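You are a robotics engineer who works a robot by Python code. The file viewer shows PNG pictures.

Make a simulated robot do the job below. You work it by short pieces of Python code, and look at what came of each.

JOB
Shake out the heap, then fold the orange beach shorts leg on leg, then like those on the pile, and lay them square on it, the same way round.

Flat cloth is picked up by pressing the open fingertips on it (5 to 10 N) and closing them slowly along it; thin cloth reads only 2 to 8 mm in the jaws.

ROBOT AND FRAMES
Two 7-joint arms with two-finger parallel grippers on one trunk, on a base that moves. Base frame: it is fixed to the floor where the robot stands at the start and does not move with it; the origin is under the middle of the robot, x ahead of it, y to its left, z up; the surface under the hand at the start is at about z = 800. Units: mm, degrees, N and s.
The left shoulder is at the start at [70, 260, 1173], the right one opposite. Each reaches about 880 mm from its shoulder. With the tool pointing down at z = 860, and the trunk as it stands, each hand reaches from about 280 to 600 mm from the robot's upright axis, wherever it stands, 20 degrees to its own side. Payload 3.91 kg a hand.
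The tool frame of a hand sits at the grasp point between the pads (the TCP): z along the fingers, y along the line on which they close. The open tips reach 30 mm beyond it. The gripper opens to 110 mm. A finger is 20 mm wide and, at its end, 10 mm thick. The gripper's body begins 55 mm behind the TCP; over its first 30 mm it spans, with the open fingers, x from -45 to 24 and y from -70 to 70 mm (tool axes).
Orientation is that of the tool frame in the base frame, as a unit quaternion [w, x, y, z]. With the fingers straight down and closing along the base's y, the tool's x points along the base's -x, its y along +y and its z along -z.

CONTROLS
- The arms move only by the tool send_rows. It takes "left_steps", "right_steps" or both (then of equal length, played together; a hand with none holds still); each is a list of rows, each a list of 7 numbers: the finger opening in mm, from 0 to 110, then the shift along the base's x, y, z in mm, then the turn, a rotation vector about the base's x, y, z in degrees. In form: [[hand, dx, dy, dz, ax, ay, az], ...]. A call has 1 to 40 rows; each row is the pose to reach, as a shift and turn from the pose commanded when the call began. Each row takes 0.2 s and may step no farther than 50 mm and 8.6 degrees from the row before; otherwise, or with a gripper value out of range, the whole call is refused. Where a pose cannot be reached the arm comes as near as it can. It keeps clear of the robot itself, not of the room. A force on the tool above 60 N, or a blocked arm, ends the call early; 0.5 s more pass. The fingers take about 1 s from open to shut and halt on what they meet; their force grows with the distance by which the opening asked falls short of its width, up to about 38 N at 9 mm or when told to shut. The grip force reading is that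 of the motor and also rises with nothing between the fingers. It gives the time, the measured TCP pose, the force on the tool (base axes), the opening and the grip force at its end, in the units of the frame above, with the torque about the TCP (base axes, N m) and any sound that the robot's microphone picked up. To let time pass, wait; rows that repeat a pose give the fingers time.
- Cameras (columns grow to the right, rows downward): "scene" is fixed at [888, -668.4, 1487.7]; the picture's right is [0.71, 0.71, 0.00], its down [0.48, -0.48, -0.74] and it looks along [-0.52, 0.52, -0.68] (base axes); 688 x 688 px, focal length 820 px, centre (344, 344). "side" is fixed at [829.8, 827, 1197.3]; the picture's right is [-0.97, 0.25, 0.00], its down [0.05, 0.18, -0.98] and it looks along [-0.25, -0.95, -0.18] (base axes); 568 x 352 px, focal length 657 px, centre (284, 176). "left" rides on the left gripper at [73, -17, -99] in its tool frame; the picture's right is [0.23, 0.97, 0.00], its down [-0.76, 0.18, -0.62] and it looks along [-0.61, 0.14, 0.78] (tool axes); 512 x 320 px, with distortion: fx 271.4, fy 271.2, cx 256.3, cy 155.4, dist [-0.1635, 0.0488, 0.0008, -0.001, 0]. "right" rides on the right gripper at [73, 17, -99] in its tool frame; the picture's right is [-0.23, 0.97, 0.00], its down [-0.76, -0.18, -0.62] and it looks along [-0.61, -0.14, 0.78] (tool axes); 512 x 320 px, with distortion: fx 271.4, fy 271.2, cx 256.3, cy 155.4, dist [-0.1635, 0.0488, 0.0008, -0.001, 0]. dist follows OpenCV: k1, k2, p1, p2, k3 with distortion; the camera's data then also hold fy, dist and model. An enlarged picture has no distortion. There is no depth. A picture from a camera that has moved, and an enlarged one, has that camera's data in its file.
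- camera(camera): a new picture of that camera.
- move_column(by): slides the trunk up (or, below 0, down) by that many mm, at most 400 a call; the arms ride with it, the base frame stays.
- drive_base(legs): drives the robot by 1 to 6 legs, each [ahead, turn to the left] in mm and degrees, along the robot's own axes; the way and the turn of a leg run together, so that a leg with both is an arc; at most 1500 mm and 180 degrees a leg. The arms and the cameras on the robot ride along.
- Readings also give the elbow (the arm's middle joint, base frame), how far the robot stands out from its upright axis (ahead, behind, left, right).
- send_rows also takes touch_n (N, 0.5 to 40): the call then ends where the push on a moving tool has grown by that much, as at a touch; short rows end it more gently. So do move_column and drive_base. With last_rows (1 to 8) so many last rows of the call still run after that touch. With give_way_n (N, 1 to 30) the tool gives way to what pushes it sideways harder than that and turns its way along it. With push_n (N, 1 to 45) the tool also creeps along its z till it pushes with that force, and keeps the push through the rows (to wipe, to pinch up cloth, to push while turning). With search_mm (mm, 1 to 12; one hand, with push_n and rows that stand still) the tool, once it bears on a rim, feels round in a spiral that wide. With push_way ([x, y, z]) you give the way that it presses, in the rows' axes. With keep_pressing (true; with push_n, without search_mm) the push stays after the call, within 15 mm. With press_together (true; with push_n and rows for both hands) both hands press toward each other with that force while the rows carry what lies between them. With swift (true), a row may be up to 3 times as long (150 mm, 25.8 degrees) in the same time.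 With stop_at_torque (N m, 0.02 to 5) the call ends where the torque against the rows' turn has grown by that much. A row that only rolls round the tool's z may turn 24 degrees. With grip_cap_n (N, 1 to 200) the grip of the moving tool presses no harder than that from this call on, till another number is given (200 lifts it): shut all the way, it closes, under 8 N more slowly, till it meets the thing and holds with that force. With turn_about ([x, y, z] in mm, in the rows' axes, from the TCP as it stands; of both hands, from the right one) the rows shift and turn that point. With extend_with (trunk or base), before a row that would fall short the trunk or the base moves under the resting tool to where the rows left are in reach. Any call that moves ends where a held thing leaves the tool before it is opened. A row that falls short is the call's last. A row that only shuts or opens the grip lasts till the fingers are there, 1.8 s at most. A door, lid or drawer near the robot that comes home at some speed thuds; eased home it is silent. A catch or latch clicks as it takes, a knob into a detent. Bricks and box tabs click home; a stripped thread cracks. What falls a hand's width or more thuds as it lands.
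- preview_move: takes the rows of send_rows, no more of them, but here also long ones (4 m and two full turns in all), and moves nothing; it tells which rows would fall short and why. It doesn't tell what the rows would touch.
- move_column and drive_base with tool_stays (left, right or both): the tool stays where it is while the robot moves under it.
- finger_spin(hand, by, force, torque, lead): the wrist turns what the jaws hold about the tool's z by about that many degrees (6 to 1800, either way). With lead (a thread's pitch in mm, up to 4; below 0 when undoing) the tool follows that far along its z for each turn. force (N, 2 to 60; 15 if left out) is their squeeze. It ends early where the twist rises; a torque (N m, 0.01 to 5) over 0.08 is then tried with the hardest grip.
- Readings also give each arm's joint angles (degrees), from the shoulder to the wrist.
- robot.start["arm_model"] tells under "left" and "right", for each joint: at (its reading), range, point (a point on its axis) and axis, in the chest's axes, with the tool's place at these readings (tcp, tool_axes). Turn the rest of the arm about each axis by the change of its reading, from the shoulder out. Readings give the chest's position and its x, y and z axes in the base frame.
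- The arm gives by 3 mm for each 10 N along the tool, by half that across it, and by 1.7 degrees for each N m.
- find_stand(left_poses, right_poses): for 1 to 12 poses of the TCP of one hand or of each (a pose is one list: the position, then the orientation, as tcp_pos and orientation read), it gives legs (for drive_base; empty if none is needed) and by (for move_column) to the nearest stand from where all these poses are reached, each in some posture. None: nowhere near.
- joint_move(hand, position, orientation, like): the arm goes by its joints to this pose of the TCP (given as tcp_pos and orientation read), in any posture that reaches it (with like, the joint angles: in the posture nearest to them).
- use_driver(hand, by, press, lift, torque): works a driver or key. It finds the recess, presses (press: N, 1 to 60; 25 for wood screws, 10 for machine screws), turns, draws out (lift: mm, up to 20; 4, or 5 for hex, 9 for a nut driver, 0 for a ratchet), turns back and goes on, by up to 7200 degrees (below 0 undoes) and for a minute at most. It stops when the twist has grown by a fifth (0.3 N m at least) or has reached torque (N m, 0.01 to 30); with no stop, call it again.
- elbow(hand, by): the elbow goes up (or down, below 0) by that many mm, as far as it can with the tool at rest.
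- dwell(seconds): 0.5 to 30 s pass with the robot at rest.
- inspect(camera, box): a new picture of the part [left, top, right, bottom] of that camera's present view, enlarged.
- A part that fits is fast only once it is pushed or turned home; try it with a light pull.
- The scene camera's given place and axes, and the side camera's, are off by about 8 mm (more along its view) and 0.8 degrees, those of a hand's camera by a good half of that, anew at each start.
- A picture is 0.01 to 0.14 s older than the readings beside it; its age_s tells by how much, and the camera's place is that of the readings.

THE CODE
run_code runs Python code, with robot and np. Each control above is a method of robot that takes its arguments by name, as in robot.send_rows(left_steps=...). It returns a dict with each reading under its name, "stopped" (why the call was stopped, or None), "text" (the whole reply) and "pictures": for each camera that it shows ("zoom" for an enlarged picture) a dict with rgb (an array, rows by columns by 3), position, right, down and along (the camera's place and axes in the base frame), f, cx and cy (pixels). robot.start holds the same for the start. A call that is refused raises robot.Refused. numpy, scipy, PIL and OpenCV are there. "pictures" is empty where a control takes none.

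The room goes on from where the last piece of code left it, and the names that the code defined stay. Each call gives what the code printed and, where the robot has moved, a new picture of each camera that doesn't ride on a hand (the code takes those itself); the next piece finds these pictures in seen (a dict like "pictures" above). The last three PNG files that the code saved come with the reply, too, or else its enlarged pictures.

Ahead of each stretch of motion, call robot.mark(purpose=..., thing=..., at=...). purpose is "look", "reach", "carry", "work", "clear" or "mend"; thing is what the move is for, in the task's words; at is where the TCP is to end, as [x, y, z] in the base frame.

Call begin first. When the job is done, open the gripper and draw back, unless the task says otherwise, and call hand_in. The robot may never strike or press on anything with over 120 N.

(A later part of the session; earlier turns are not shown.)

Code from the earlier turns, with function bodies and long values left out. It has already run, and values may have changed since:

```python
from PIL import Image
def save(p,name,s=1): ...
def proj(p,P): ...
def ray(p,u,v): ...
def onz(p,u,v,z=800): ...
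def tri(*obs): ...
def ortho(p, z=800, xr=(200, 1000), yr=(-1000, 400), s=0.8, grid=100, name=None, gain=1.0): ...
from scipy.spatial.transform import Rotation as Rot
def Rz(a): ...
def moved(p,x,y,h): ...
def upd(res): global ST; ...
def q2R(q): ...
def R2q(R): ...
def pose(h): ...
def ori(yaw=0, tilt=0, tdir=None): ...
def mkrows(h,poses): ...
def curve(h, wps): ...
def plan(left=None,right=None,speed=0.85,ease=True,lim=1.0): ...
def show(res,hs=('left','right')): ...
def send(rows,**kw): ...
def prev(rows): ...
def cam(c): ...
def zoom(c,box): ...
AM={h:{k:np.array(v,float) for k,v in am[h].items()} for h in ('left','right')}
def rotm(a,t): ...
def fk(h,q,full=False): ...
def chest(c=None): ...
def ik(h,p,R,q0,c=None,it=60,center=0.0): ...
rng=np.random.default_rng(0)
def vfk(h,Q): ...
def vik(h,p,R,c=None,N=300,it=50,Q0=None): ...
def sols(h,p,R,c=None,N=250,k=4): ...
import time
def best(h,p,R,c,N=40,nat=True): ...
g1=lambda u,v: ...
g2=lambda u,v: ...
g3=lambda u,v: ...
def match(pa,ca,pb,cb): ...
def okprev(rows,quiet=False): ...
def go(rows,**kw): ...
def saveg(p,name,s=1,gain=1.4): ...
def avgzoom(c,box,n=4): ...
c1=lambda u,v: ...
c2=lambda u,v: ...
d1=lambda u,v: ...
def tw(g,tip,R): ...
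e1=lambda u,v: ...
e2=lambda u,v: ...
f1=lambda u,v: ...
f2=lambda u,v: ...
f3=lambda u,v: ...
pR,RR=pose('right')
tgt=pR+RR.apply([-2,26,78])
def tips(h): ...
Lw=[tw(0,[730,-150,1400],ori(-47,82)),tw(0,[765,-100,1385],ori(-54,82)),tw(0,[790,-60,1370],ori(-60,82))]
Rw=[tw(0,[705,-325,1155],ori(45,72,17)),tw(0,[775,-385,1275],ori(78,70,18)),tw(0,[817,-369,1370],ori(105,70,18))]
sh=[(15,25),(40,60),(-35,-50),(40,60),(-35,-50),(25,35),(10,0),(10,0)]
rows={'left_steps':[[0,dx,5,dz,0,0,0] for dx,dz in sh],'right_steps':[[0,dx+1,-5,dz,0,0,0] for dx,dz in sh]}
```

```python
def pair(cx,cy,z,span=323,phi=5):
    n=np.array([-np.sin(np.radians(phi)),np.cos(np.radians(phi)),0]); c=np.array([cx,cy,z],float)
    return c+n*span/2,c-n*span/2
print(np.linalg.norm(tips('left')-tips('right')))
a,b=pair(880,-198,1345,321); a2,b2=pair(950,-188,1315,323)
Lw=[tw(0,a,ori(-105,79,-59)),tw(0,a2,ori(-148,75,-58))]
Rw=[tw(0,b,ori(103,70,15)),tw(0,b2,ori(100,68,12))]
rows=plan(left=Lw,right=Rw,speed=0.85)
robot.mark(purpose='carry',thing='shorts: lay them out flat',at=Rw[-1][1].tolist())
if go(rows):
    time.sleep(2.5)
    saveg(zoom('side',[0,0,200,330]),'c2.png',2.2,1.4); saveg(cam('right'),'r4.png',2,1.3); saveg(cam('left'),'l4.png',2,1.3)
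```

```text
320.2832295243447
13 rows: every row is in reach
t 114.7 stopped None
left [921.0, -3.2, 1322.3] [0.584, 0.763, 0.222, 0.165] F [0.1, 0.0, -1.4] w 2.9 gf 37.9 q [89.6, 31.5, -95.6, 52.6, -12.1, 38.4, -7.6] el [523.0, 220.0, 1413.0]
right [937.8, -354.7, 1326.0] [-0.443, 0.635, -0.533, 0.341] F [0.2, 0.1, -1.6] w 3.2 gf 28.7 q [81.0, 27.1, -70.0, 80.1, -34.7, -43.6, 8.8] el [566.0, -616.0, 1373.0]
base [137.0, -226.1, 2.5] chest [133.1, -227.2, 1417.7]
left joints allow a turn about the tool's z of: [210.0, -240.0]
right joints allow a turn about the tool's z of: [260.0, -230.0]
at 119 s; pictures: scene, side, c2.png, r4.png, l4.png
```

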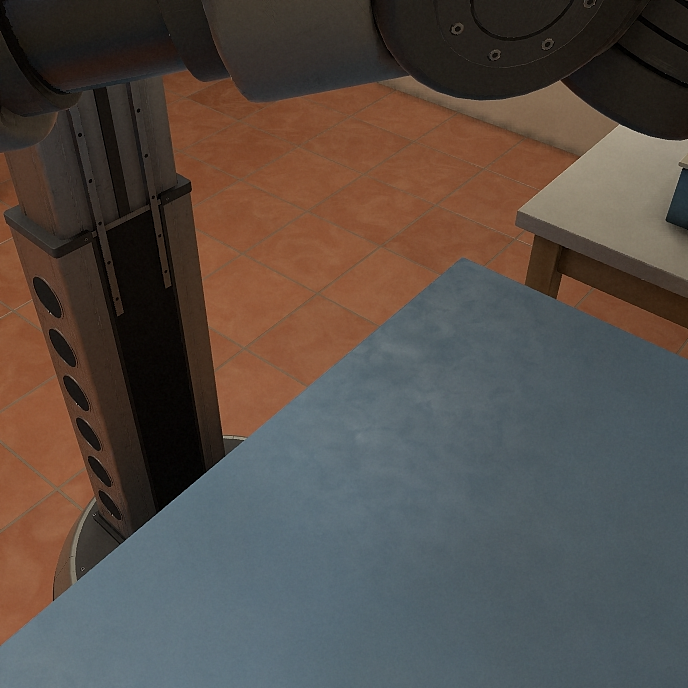

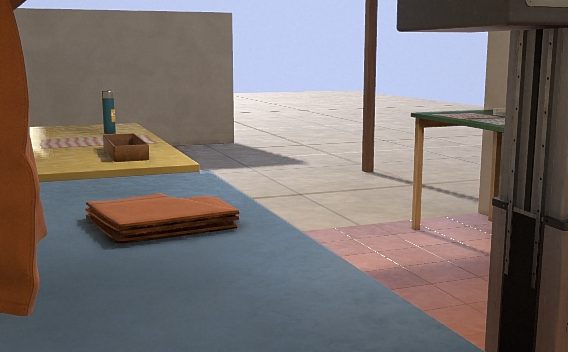

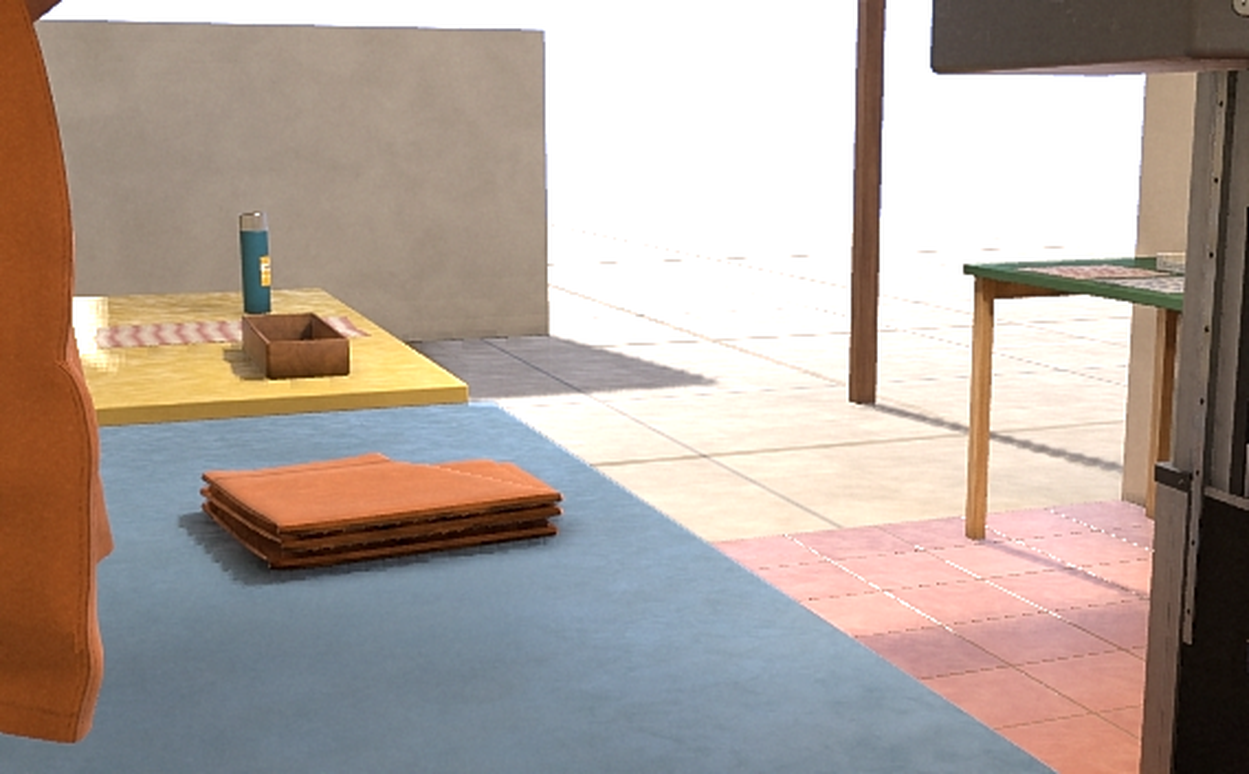

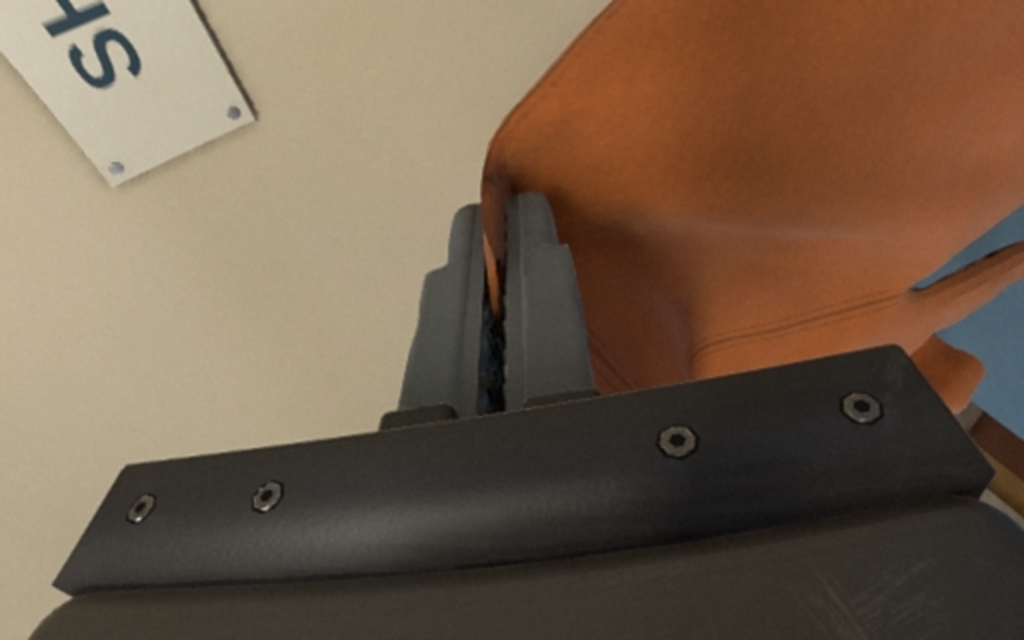

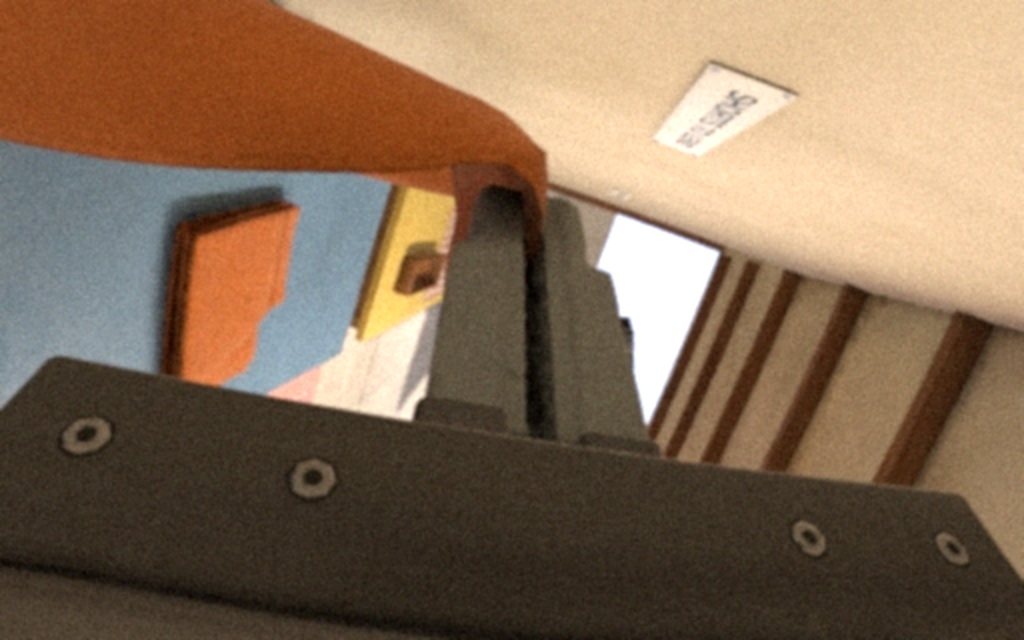

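```python
sg=zoom('left',[320,22,405,85])
Image.fromarray(np.array(sg['rgb'],dtype=np.uint8)).resize((1024,640),Image.LANCZOS).rotate(130,expand=True).save('sg.png')
sd=cam('side')
for uv in [(26,316),(38,290),(46,234)]:
    o,d=ray(sd,*uv); print(uv,[(o+d*(y-o[1])/d[1]).round(0) for y in (60,0,-200,-400)])
```

```text
(26, 316) [array([938.,  60., 899.]), array([946.,   0., 875.]), array([ 974., -200.,  798.]), array([1002., -400.,  720.])]
(38, 290) [array([922.,  60., 929.]), array([930.,   0., 908.]), array([ 954., -200.,  838.]), array([ 978., -400.,  768.])]
(46, 234) [array([910.,  60., 995.]), array([916.,   0., 979.]), array([ 937., -200.,  926.]), array([ 958., -400.,  873.])]
at 119 s; pictures: sg.png
```

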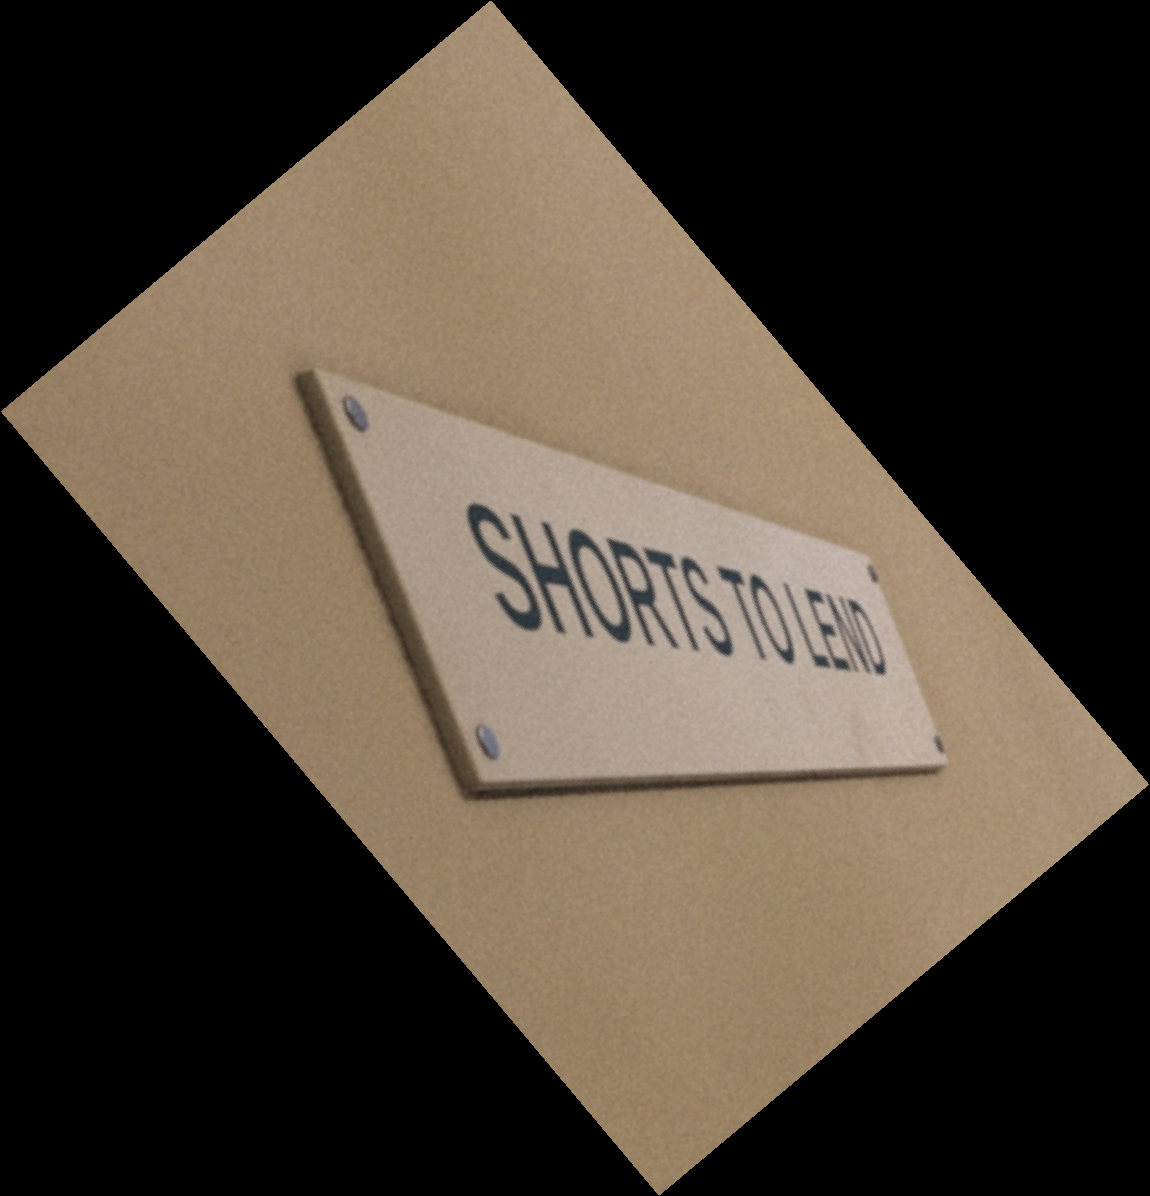

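```python
path=[(942,1250,0.05),(875,1190,0.18),(700,1020,0.52),(545,880,0.83),(458,822,1.0)]
Lw=[];Rw=[]
for cx,z,f in path:
    a,b=pair(cx,-188+(cx-950)*0.075,z,324)
    Lw.append(tw(0,a,ori(-148-f*20,75-f*32,-58-f*12))); Rw.append(tw(0,b,ori(100-f*3,68-f*30,12-f*5)))
rows=plan(left=Lw,right=Rw,speed=0.8)
robot.mark(purpose='carry',thing='shorts: lay them out flat',at=Rw[-1][1].tolist())
if go(rows):
    Sc=cam('scene'); ortho(Sc,z=805,xr=(330,1000),yr=(-620,200),s=1.3,grid=50,name='o1.png',gain=1.3)
    saveg(zoom('side',[0,170,400,352]),'c2.png',2.2,1.3)
```

```text
18 rows: every row is in reach
t 122.8 stopped None
left [436.8, -43.9, 844.1] [0.358, 0.925, 0.096, 0.087] F [0.9, 0.3, -0.4] w 2.9 gf 38.0 q [46.3, 44.8, -123.6, 102.6, 11.2, -12.4, -55.8] el [377.0, 292.0, 1207.0]
right [453.0, -388.3, 846.5] [-0.242, 0.709, -0.625, 0.217] F [0.2, -0.2, -0.3] w 3.2 gf 28.9 q [23.9, 30.6, -115.3, 106.3, 72.8, -62.1, -51.9] el [345.0, -648.0, 1102.0]
base [137.0, -226.1, 2.5] chest [132.8, -227.0, 1417.9]
left joints allow a turn about the tool's z of: [120.0, -240.0]
right joints allow a turn about the tool's z of: [270.0, -130.0]
at 123 s; pictures: scene, side, o1.png, c2.png
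```

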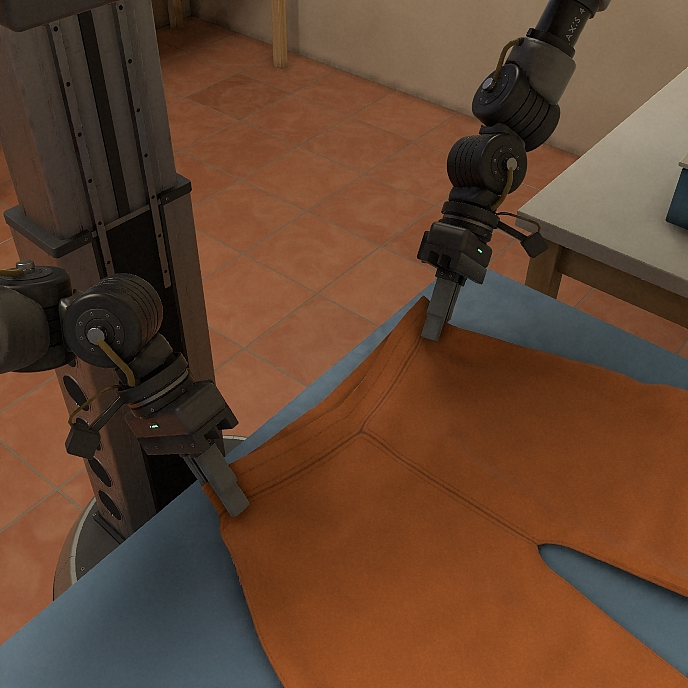

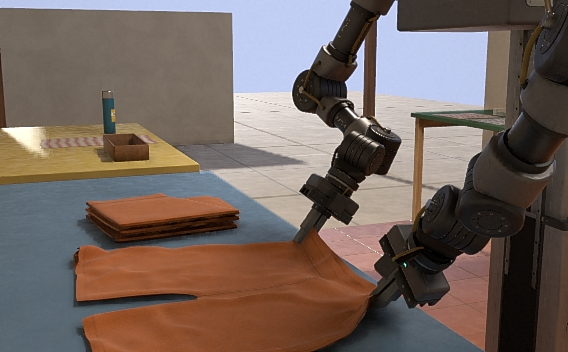

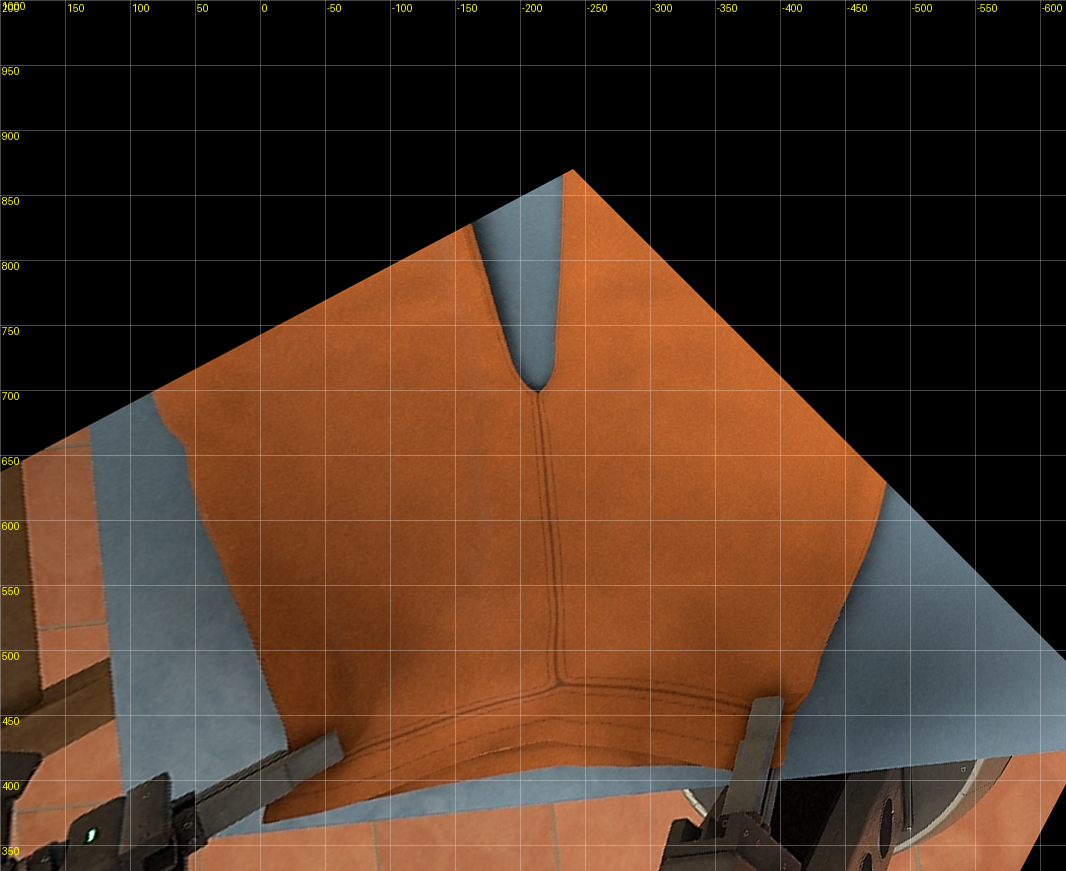

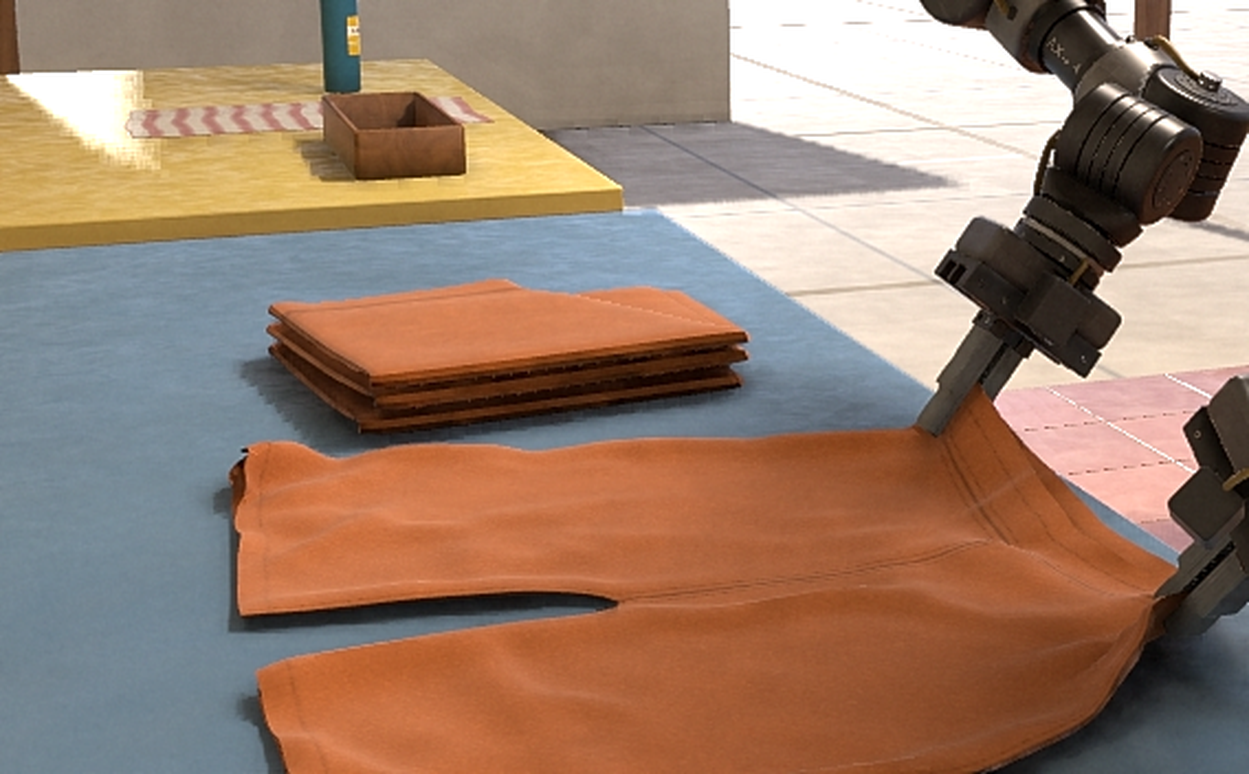

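```python
def bestn(h,p,R,c,N=24):
    lo,hi=AM[h]['range'].T
    Q0=np.array([30,20,-70,90,0,-60,0])+rng.uniform(-1,1,(N,7))*[40,25,50,40,70,50,150]
    Q,m,el=vik(h,p,R,c,it=22,Q0=np.clip(Q0,lo,hi))
    if not len(Q): return -1
    m=np.minimum(np.minimum(Q-lo,hi-Q)[:,:6].min(1),Q[:,1]+12)
    return m.max()
def tcp_of(tip,R): return np.array(tip,float)-30*R.apply([0,0,1])
Ws,We,Hs,He=[445,-58,802],[470,-400,815],[830,80,802],[872,-485,815]
t0=time.time()
for near,far in (('left','right'),('right','left')):
  for bx,by in ((180,-226),(220,-226),(180,-300),(220,-300),(220,-360)):
    for zc in (1280,1350):
        out=[]
        for nm,W,H,hs in (('start',Ws,Hs,(10,20,30,40,50)),('end',We,He,(-40,-30,-20,-10,0))):
            r_=[]
            for hd in hs:
                Rn=ori(4,20,4);Rf=ori(4,35,4)
                a=bestn(far,tcp_of(H,Rf),Rf,[bx,by,zc,hd]); b=bestn(near,tcp_of(W,Rn),Rn,[bx,by,zc,hd]) if a>=0 else -1
                r_.append('%d:%d/%d'%(hd,b,a))
            out.append(nm+' '+' '.join(r_))
        print('near',near,bx,by,zc,' | '.join(out))
print(time.time()-t0)
```

```text
near left 180 -226 1280 start 10:-1/-1 20:-1/-1 30:16/6 40:17/21 50:13/31 | end -40:-1/-1 -30:-1/-1 -20:-1/12 -10:1/29 0:-4/45
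near left 180 -226 1350 start 10:-1/-1 20:-1/-1 30:-1/-1 40:20/17 50:14/32 | end -40:-1/-1 -30:-1/-1 -20:9/0 -10:2/24 0:-3/41
near left 220 -226 1280 start 10:-1/-1 20:-1/-9 30:15/7 40:16/20 50:17/26 | end -40:-1/-1 -30:-1/2 -20:-1/20 -10:0/35 0:-4/48
near left 220 -226 1350 start 10:-1/-1 20:-1/-1 30:28/1 40:26/18 50:19/31 | end -40:-1/-1 -30:-1/-1 -20:7/15 -10:2/31 0:-3/46
near left 180 -300 1280 start 10:-1/-1 20:-1/-1 30:-1/-1 40:18/6 50:14/23 | end -40:-1/-1 -30:-1/-1 -20:-1/5 -10:0/22 0:2/37
near left 180 -300 1350 start 10:-1/-1 20:-1/-1 30:-1/-1 40:-1/-1 50:18/18 | end -40:-1/-1 -30:-1/-1 -20:-1/-8 -10:11/17 0:8/33
near left 220 -300 1280 start 10:-1/-1 20:-1/-1 30:-1/-1 40:18/7 50:17/22 | end -40:-1/-1 -30:-1/-4 -20:-1/12 -10:-1/27 0:0/40
near left 220 -300 1350 start 10:-1/-1 20:-1/-1 30:-1/-1 40:-1/-2 50:19/19 | end -40:-1/-1 -30:-1/-1 -20:6/7 -10:9/23 0:8/37
near left 220 -360 1280 start 10:-1/-1 20:-1/-1 30:-1/-1 40:-1/-1 50:18/12 | end -40:-1/-1 -30:-1/-11 -20:-1/5 -10:-1/19 0:-1/33
near left 220 -360 1350 start 10:-1/-1 20:-1/-1 30:-1/-1 40:-1/-1 50:-1/-1 | end -40:-1/-1 -30:-1/-1 -20:6/0 -10:8/16 0:11/30
near right 180 -226 1280 start 10:3/37 20:1/22 30:-1/4 40:-1/-1 50:-1/-1 | end -40:14/23 -30:15/10 -20:-1/-1 -10:-1/-1 0:-1/-1
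near right 180 -226 1350 start 10:4/33 20:10/16 30:-1/-1 40:-1/-1 50:-1/-1 | end -40:14/22 -30:-1/0 -20:-1/-1 -10:-1/-1 0:-1/-1
near right 220 -226 1280 start 10:2/42 20:0/28 30:-1/12 40:-1/-4 50:-1/-1 | end -40:16/24 -30:15/12 -20:-1/-4 -10:-1/-1 0:-1/-1
near right 220 -226 1350 start 10:3/38 20:8/24 30:8/7 40:-1/-1 50:-1/-1 | end -40:20/23 -30:27/7 -20:-1/-1 -10:-1/-1 0:-1/-1
near right 180 -300 1280 start 10:-7/43 20:0/27 30:2/6 40:-1/-1 50:-1/-1 | end -40:11/29 -30:14/22 -20:12/8 -10:-1/-11 0:-1/-1
near right 180 -300 1350 start 10:-6/38 20:0/20 30:-1/-1 40:-1/-1 50:-1/-1 | end -40:12/33 -30:19/20 -20:25/1 -10:-1/-1 0:-1/-1
near right 220 -300 1280 start 10:-8/48 20:-2/34 30:0/17 40:-1/-3 50:-1/-1 | end -40:14/23 -30:12/22 -20:11/10 -10:-1/-3 0:-1/-1
near right 220 -300 1350 start 10:-7/44 20:-1/29 30:4/10 40:-1/-1 50:-1/-1 | end -40:18/33 -30:24/21 -20:24/7 -10:-1/-1 0:-1/-1
near right 220 -360 1280 start 10:-1/53 20:-1/37 30:-4/19 40:-1/-1 50:-1/-1 | end -40:9/22 -30:11/27 -20:8/18 -10:6/7 0:-1/-7
near right 220 -360 1350 start 10:-1/47 20:-1/31 30:-4/6 40:-1/-1 50:-1/-1 | end -40:12/34 -30:16/30 -20:21/17 -10:18/2 0:-1/-1
2.766003370285034
at 123 s; pictures: none, as the robot has not moved
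```

```python
Ws,We,Hs,He=[452,-55,802],[478,-402,815],[820,82,802],[862,-487,815]
for bx,by in ((200,-226),(230,-226),(200,-260),(230,-260)):
  for zc in (1280,1330,1380):
    s=''
    for hd in (5,10,15,20):
        c=[bx,by,zc,hd]
        s+=' %d:'%hd+'/'.join('%d'%bestn('right',tcp_of(Ws,ori(24,t)),ori(24,t),c) for t in (15,30))+',%d'%bestn('left',tcp_of(Hs,ori(12,30)),ori(12,30),c)
    s+=' | end'
    for hd in (-35,-30,-25,-20):
        c=[bx,by,zc,hd]
        s+=' %d:'%hd+'%d,'%bestn('right',tcp_of(We,ori(-14,20)),ori(-14,20),c)+'/'.join('%d'%bestn('left',tcp_of(He,R_),R_,c) for R_ in (ori(-4,35),ori(-4,45),ori(-15,40)))
    print(bx,by,zc,s)
```

```text
200 -226 1280  5:2/5,38 10:5/7,32 15:7/10,29 20:5/7,22 | end -35:12,21/23/27 -30:11,14/17/20 -25:10,7/9/13 -20:9,0/1/6
200 -226 1330  5:3/5,42 10:6/7,34 15:9/10,27 20:12/13,19 | end -35:21,20/21/25 -30:20,12/13/18 -25:19,3/4/10 -20:19,-1/-7/1
200 -226 1380  5:4/4,38 10:6/7,31 15:9/9,23 20:12/12,15 | end -35:23,15/16/21 -30:27,6/6/13 -25:28,-1/-1/3 -20:28,-1/-1/-1
230 -226 1280  5:2/3,35 10:4/5,30 15:5/7,31 20:4/5,25 | end -35:11,20/23/27 -30:10,15/17/21 -25:9,8/10/14 -20:9,1/3/7
230 -226 1330  5:3/3,43 10:6/6,38 15:8/8,31 20:11/10,24 | end -35:20,20/21/26 -30:20,13/14/19 -25:19,6/7/12 -20:18,-3/-1/4
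230 -226 1380  5:4/2,42 10:6/5,35 15:9/7,28 20:11/9,21 | end -35:27,17/17/22 -30:29,9/9/15 -25:28,-1/0/6 -20:27,-1/-1/-3
200 -260 1280  5:-2/0,37 10:0/2,35 15:3/5,32 20:6/6,25 | end -35:11,25/29/32 -30:9,19/22/26 -25:8,13/15/19 -20:7,6/8/12
200 -260 1330  5:-1/0,45 10:1/3,37 15:4/5,29 20:7/8,21 | end -35:19,25/26/31 -30:19,18/20/24 -25:17,11/12/17 -20:17,1/4/9
200 -260 1380  5:-1/0,41 10:1/2,34 15:4/5,26 20:7/7,17 | end -35:20,22/22/28 -30:24,14/14/20 -25:26,5/6/12 -20:25,-1/-1/2
230 -260 1280  5:-2/0,35 10:0/1,39 15:2/3,34 20:5/6,29 | end -35:9,24/28/30 -30:8,19/22/25 -25:7,13/16/20 -20:6,7/9/13
230 -260 1330  5:-1/0,44 10:1/1,41 15:3/3,34 20:6/6,27 | end -35:19,25/27/29 -30:18,19/20/25 -25:17,12/13/18 -20:16,5/6/10
230 -260 1380  5:-1/-1,45 10:1/0,38 15:3/3,31 20:6/5,23 | end -35:24,23/23/28 -30:26,16/16/21 -25:25,8/8/14 -20:24,0/0/6
at 123 s; pictures: none, as the robot has not moved
```

```python
saveg(zoom('side',[55,235,155,305]),'c1.png',2.2,1.3); saveg(zoom('side',[65,290,165,352]),'c2.png',2.2,1.3)
saveg(cam('right'),'r4.png',2,1.3)
```

```text
at 123 s; pictures: c1.png, c2.png, r4.png
```

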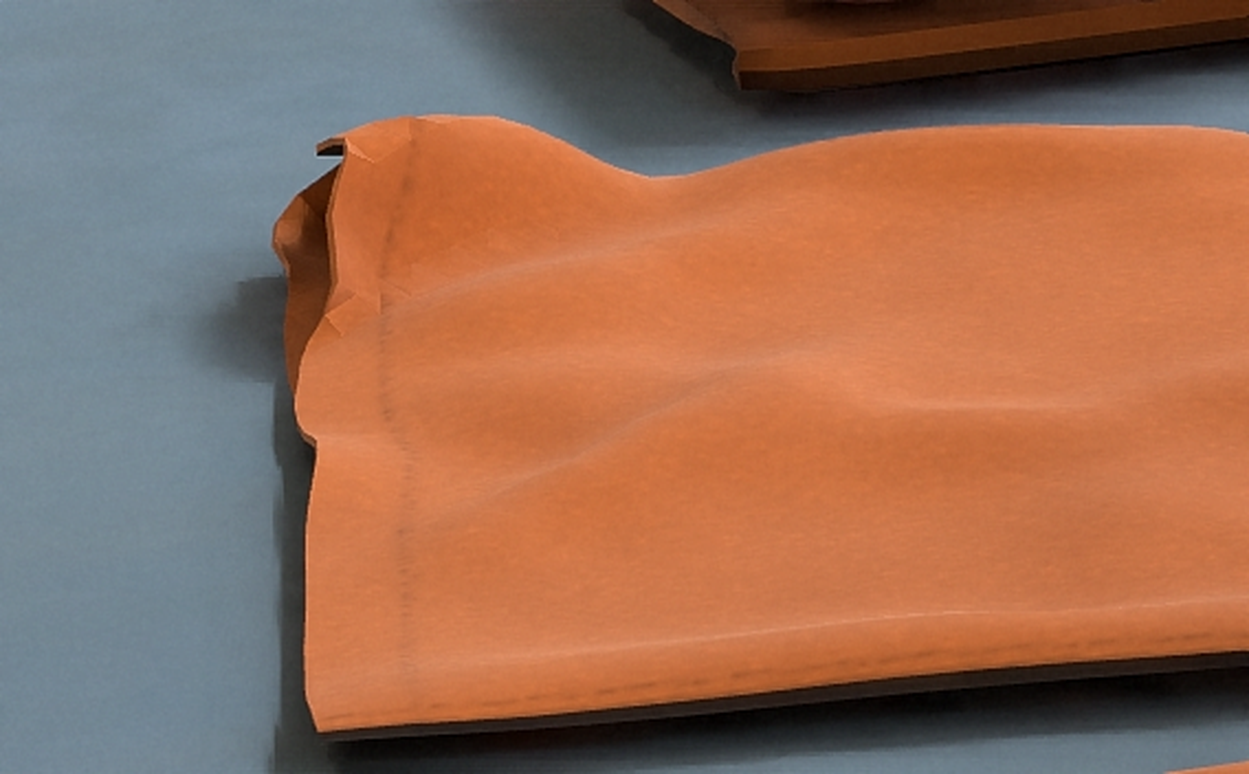

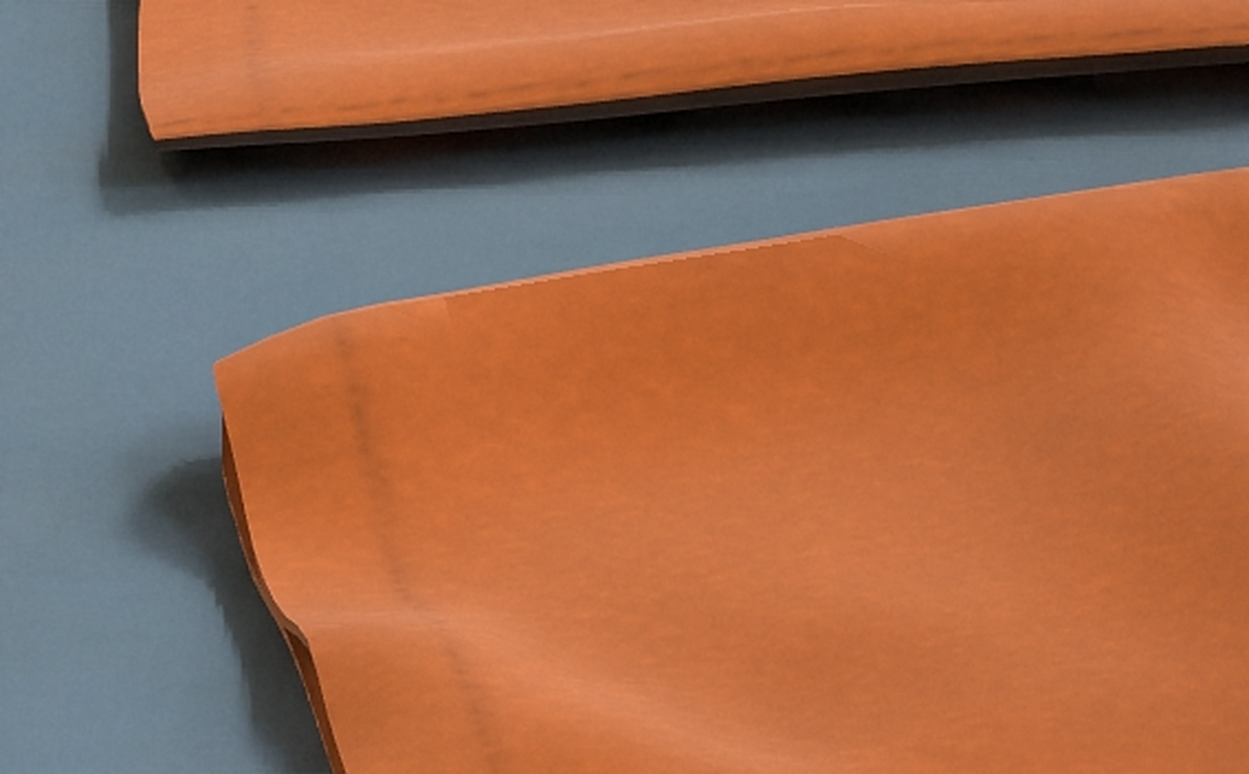

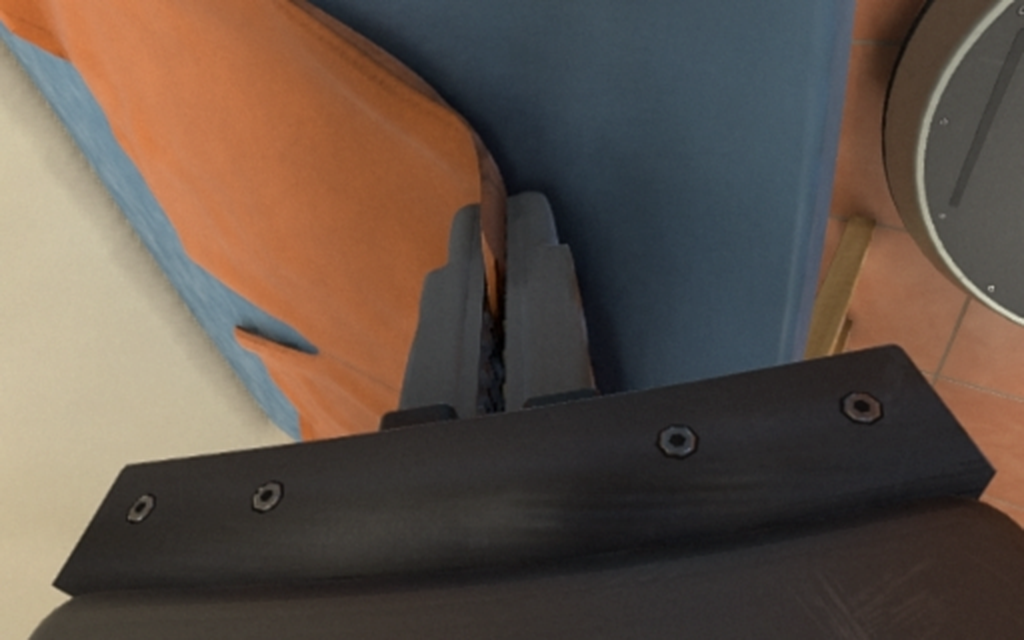

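```python
Rc=cam('right')
print('leg foot',onz(Rc,848/2,220/2,0),onz(Rc,873/2,225/2,0))
print('base rim',[onz(Rc,u/2,v/2,60).round(0) for u,v in ((884,130),(905,215),(960,290),(905,40))])
pL,RL=pose('left'); pR,RR=pose('right'); zl=RL.apply([0,0,1]); zr=RR.apply([0,0,1])
dn=np.array([0,0,-4.])
def rel(p,R,z): return [(0,p+dn,R),(16,p+dn,R),(18,p+dn-15*z,R),(20,p+dn-42*z,R),(24,p+dn-60*z+[0,0,15],R)]
rows={'left_steps':mkrows('left',rel(pL,RL,zl)),'right_steps':mkrows('right',rel(pR,RR,zr))}
robot.mark(purpose='clear',thing='shorts: laid out flat',at=(pR-60*zr).tolist())
if go(rows):
    Sc=cam('scene'); ortho(Sc,z=805,xr=(330,1000),yr=(-620,200),s=1.3,grid=50,name='o1.png',gain=1.3)
```

```text
leg foot [431.70324409  82.51933192   0.        ] [390.17243852  78.90391755   0.        ]
base rim [array([ 417., -114.,   60.]), array([351.,  11.,  60.]), array([234., 113.,  60.]), array([ 423., -240.,   60.])]
5 rows: every row is in reach
t 125.4 stopped None
left [421.5, -5.1, 899.5] [0.356, 0.926, 0.091, 0.089] F [0.4, 0.4, -0.4] w 24.1 gf 0.0 q [49.6, 55.6, -122.2, 113.9, 6.6, -13.3, -59.2] el [348.0, 340.0, 1253.0]
right [415.3, -392.4, 904.7] [-0.242, 0.709, -0.626, 0.215] F [-0.1, -0.1, -0.4] w 24.5 gf 0.0 q [-1.6, 29.7, -84.4, 122.1, 83.5, -53.7, -93.9] el [212.0, -645.0, 1074.0]
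base [136.9, -226.1, 2.5] chest [131.1, -226.8, 1417.9]
left joints allow a turn about the tool's z of: [110.0, -230.0]
right joints allow a turn about the tool's z of: [270.0, -80.0]
at 125 s; pictures: scene, side, o1.png
```

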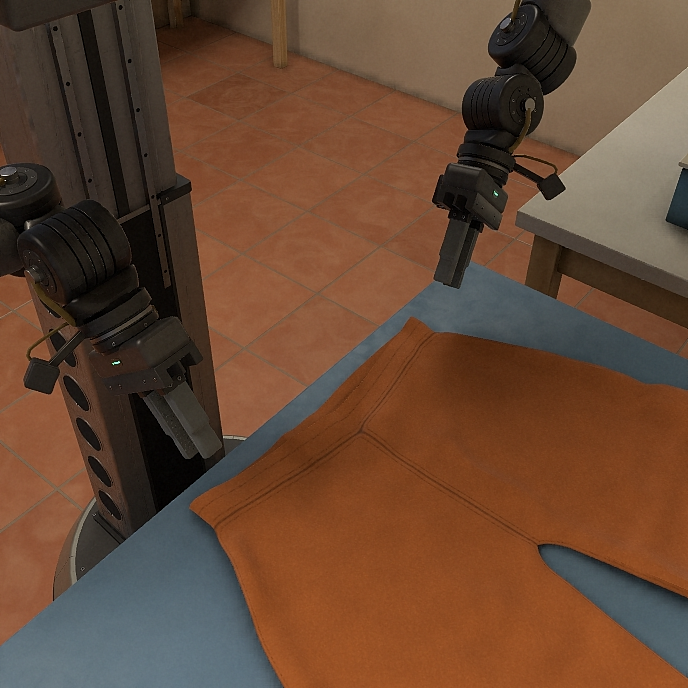

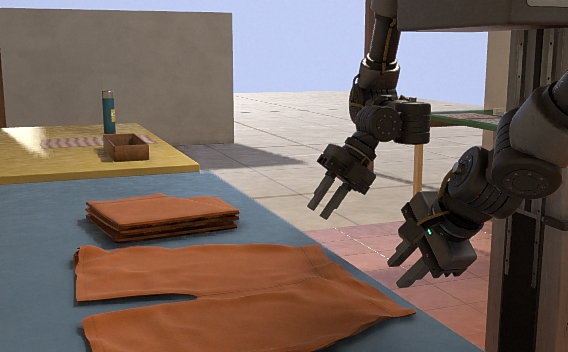

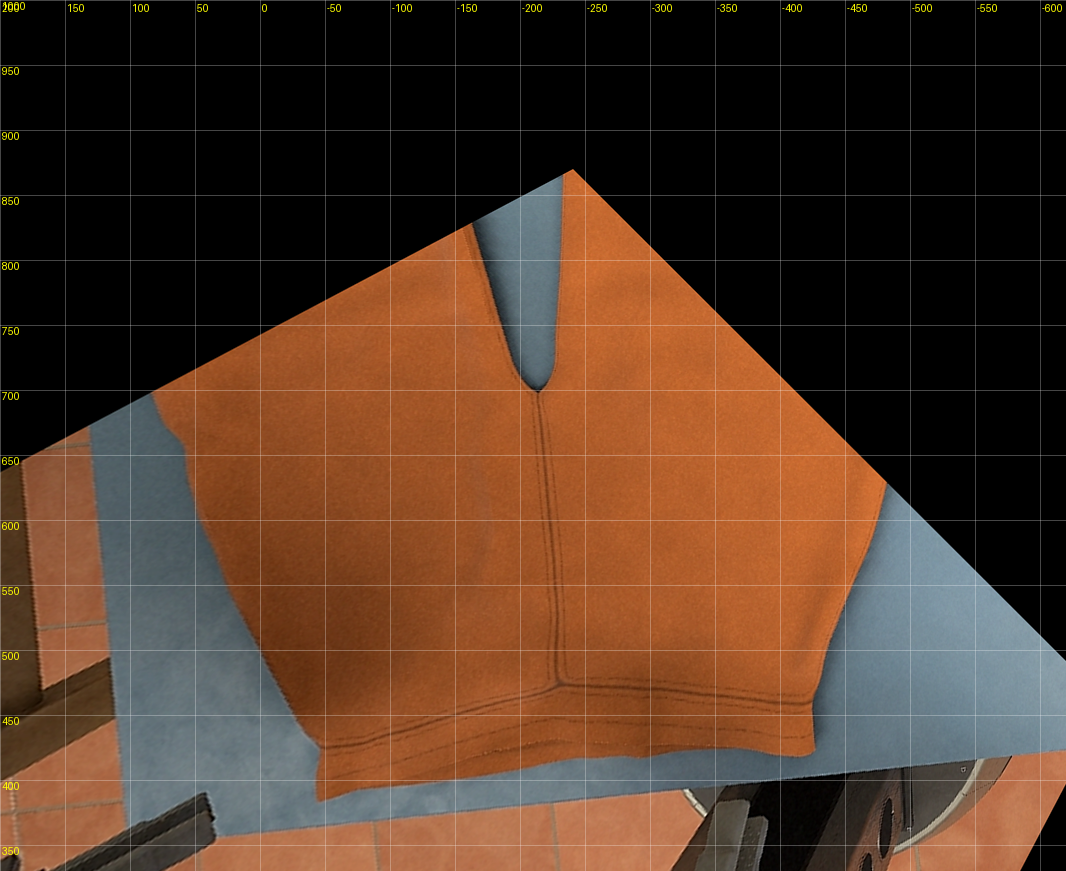

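```python
Lw=[tw(50,[530,-15,960],ori(-120,36,-45)),tw(80,[620,-35,1020],ori(-70,28,-25))]
Rw=[tw(60,[455,-365,940],ori(55,30,8)),tw(90,[470,-320,985],ori(12,22,5))]
rows=plan(left=Lw,right=Rw)
robot.mark(purpose='reach',thing='shorts: left side seam',at=Lw[-1][1].tolist())
if go(rows):
    L5=cam('left'); R5=cam('right')
    ortho(L5,z=805,xr=(350,1020),yr=(-620,200),s=1.3,grid=50,name='o1.png',gain=1.2)
    ortho(R5,z=805,xr=(350,1020),yr=(-620,200),s=1.3,grid=50,name='o2.png',gain=1.2)
    uv=proj(R5,[900,-480,805]); Hz=zoom('right',[uv[0]-45,uv[1]-30,uv[0]+45,uv[1]+30]); saveg(Hz,'c1.png',2,1.2)
```

```text
14 rows: right hand would fall short: row 7, 8, 9, 10, 11, 12, 13, 14 (row 7: the arm would meet the robot's body; short by 10.0 mm and 7.0 degrees; another posture of the arm reaches the last pose; with extend_with the robot looks for a place from which the rows are in reach)
NOT SENT
at 125 s; pictures: scene, side
```

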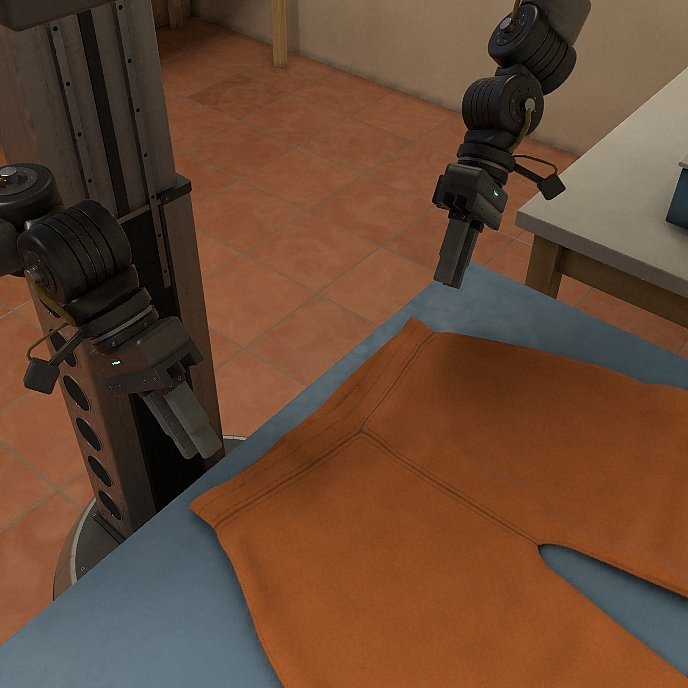

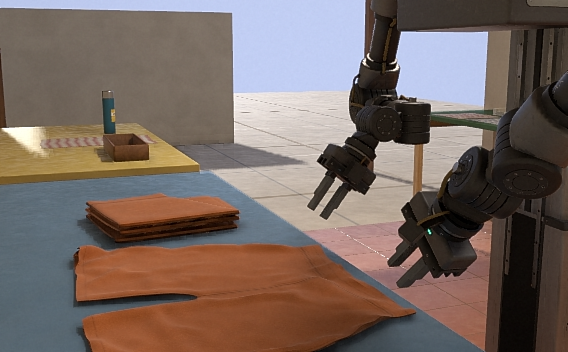

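```python
def rebase(p,R,frm,to):
    # a world pose for the robot at 'to' -> the pose now (robot at 'frm'); each is x,y,chest z,heading
    d=Rot.from_euler('z',frm[3]-to[3],degrees=True)
    return d.apply(np.array(p,float)-to[:3])+frm[:3], d*R
now=np.array([136.9,-226.1,1418,2.5]); st1=np.array([200,-216.5,1330,15.])
def twb(g,tip,R): p,R2=rebase(tip,R,now,st1); return tw(g,p,R2)
Lpre=twb(70,[790,75,930],ori(12,28)); Rpre=twb(60,[432,-65,860],ori(204,18,24))
print(Lpre[1],Rpre[1])
sols('right',Rpre[1],Rpre[2]); sols('left',Lpre[1],Lpre[2])
Lw=[tw(50,[590,-15,1010],ori(-80,32,-35)),Lpre]
Rw=[tw(45,[440,-280,935],ori(145,25,15)),Rpre]
okprev(plan(left=Lw,right=Rw))
g=twb(60,[435,-62,802],ori(204,18,24)); g=(g[0],g[1],g[2])
Lg=twb(70,[820,82,802],ori(12,28))
okprev(plan(left=Lw+[Lg],right=Rw+[g]))
```

```text
[ 761.92318106  -69.08618034 1044.48842779] [ 387.10687356 -130.25338775  976.53169549]
    [  16.   -2.  -79.  111.   -5. -110. -105.] margin 5 elbow [ 319. -436. 1057.]
    [  32.   -4. -104.  109.   42. -112. -123.] margin 3 elbow [ 404. -422. 1097.]
    [   1.  -10.  -55.  109.  -51. -113.  -87.] margin 2 elbow [ 233. -392. 1050.]
    [ 79.  19. -98.  83. -62. -33. 145.] margin 22 elbow [ 546.  145. 1341.]
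    [ 34.  -1.  -9.  83. -62. -89.  69.] margin 22 elbow [ 429.   34. 1123.]
    [ 29.  -2. -19.  89.  -2. -90.  18.] margin 21 elbow [ 398.   24. 1100.]
    [ 32.  -4. -29.  85.  52. -89. -26.] margin 19 elbow [ 413.    4. 1112.]
23 rows: right hand would fall short: row 8, 9, 10, 11, 12, 13, 14, 15, 16, 17, 18, 19, 20, 21, 22, 23 (row 8: joint 5, 7 at its end (1 is at the shoulder); short by 4.0 mm and 1.0 degrees; another posture of the arm reaches the last pose; with extend_with the robot looks for a place from which the rows are in reach)
27 rows: right hand would fall short: row 9, 10, 11, 12, 13, 14, 15, 16, 17, 18, 19, 20, 21, 22, 23, 24, 25, 26, 27 (row 9: joint 5, 7 at its end (1 is at the shoulder); short by 12.0 mm and 4.0 degrees; another posture of the arm reaches the last pose; with extend_with the robot looks for a place from which the rows are in reach)
at 125 s; pictures: scene, side
```

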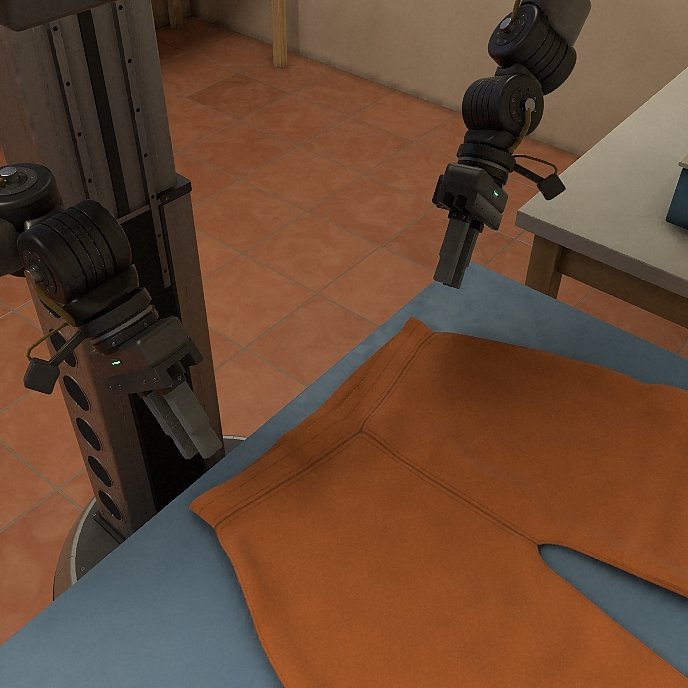

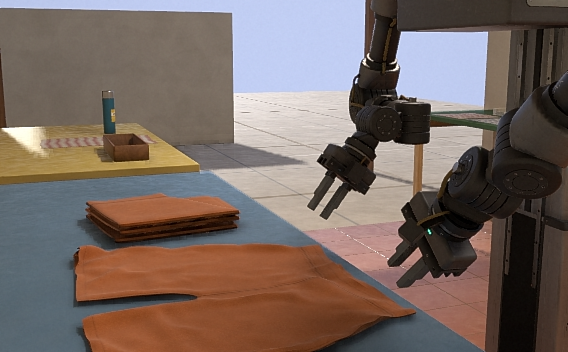

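```python
def bq(h,tip,R,c,N=30):
    lo,hi=AM[h]['range'].T
    Q0=np.array([30,20,-70,90,0,-60,0])+rng.uniform(-1,1,(N,7))*[40,25,50,40,70,50,150]
    Q,m,el=vik(h,tcp_of(tip,R),R,c,it=25,Q0=np.clip(Q0,lo,hi))
    if not len(Q): return -1,None
    m=np.minimum(Q-lo,hi-Q)[:,:6].min(1); i=m.argmax(); return m[i],Q[i].round(0)
for bx in (160,180,200):
  for zc in (1360,1400):
    c0=[bx,-220,zc,15]; c1=[bx,-220,zc-50,-28]
    a=[bq('right',[435,-62,802],ori(24,18),c0),bq('right',[440,-135,900],ori(18,25,45),c0),bq('left',[820,82,802],ori(12,32),c0),bq('left',[825,20,940],ori(10,35),c0),
       bq('right',[462,-402,815],ori(-14,20),c1),bq('left',[862,-487,815],ori(-6,40,-10),c1)]
    print(bx,zc,[round(x[0]) for x in a]); print('     ',a[0][1],a[1][1],a[2][1],a[5][1])
```

```text
160 1360 [23, 17, 29, 32, 18, 22]
      [ 17.   1. -80.  96.  -0. -92.  71.] [ 17.  16. -79. 126.   2. -98.  77.] [ 49.   6. -63.  41. -25. -40.  76.] [ 55.  -1. -70.  39. -19. -55. 101.]
160 1400 [24, 24, 22, 32, 25, 15]
      [ 17.   1. -82.  89.  -2. -85.  75.] [ 26.  17. -96. 120.  25. -91.  71.] [ 48.  -1. -58.  24. -16. -31.  64.] [ 52.  -8. -66.  23.  -6. -46.  87.]
180 1360 [22, 16, 33, 33, 17, 23]
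      [ 17.   1. -83.  97.  -2. -93.  76.] [ 21.  15. -86. 127.   3. -99.  83.] [ 54.  10. -80.  49. -30. -37.  96.] [ 53.   0. -69.  46. -18. -60. 101.]
180 1400 [23, 23, 29, 34, 24, 19]
      [ 18.   0. -85.  89.  -2. -86.  78.] [ 22.  17. -90. 121.  -0. -92.  89.] [ 49.   6. -76.  37. -22. -32.  85.] [ 51.  -4. -71.  34. -10. -52.  95.]
200 1360 [21, 14, 37, 33, 17, 24]
      [ 18.   0. -86.  97.  -1. -94.  79.] [  23.   14.  -92.  128.    2. -101.   90.] [ 54.  14. -83.  57. -31. -40. 102.] [ 51.   1. -69.  52. -18. -64. 101.]
200 1400 [23, 21, 33, 36, 24, 21]
      [ 18.  -0. -88.  90.  -5. -87.  84.] [ 23.  16. -92. 122.  -6. -94.  98.] [ 48.  10. -77.  47. -23. -37.  89.] [ 48.  -2. -70.  42.  -8. -58.  93.]
at 125 s; pictures: none, as the robot has not moved
```

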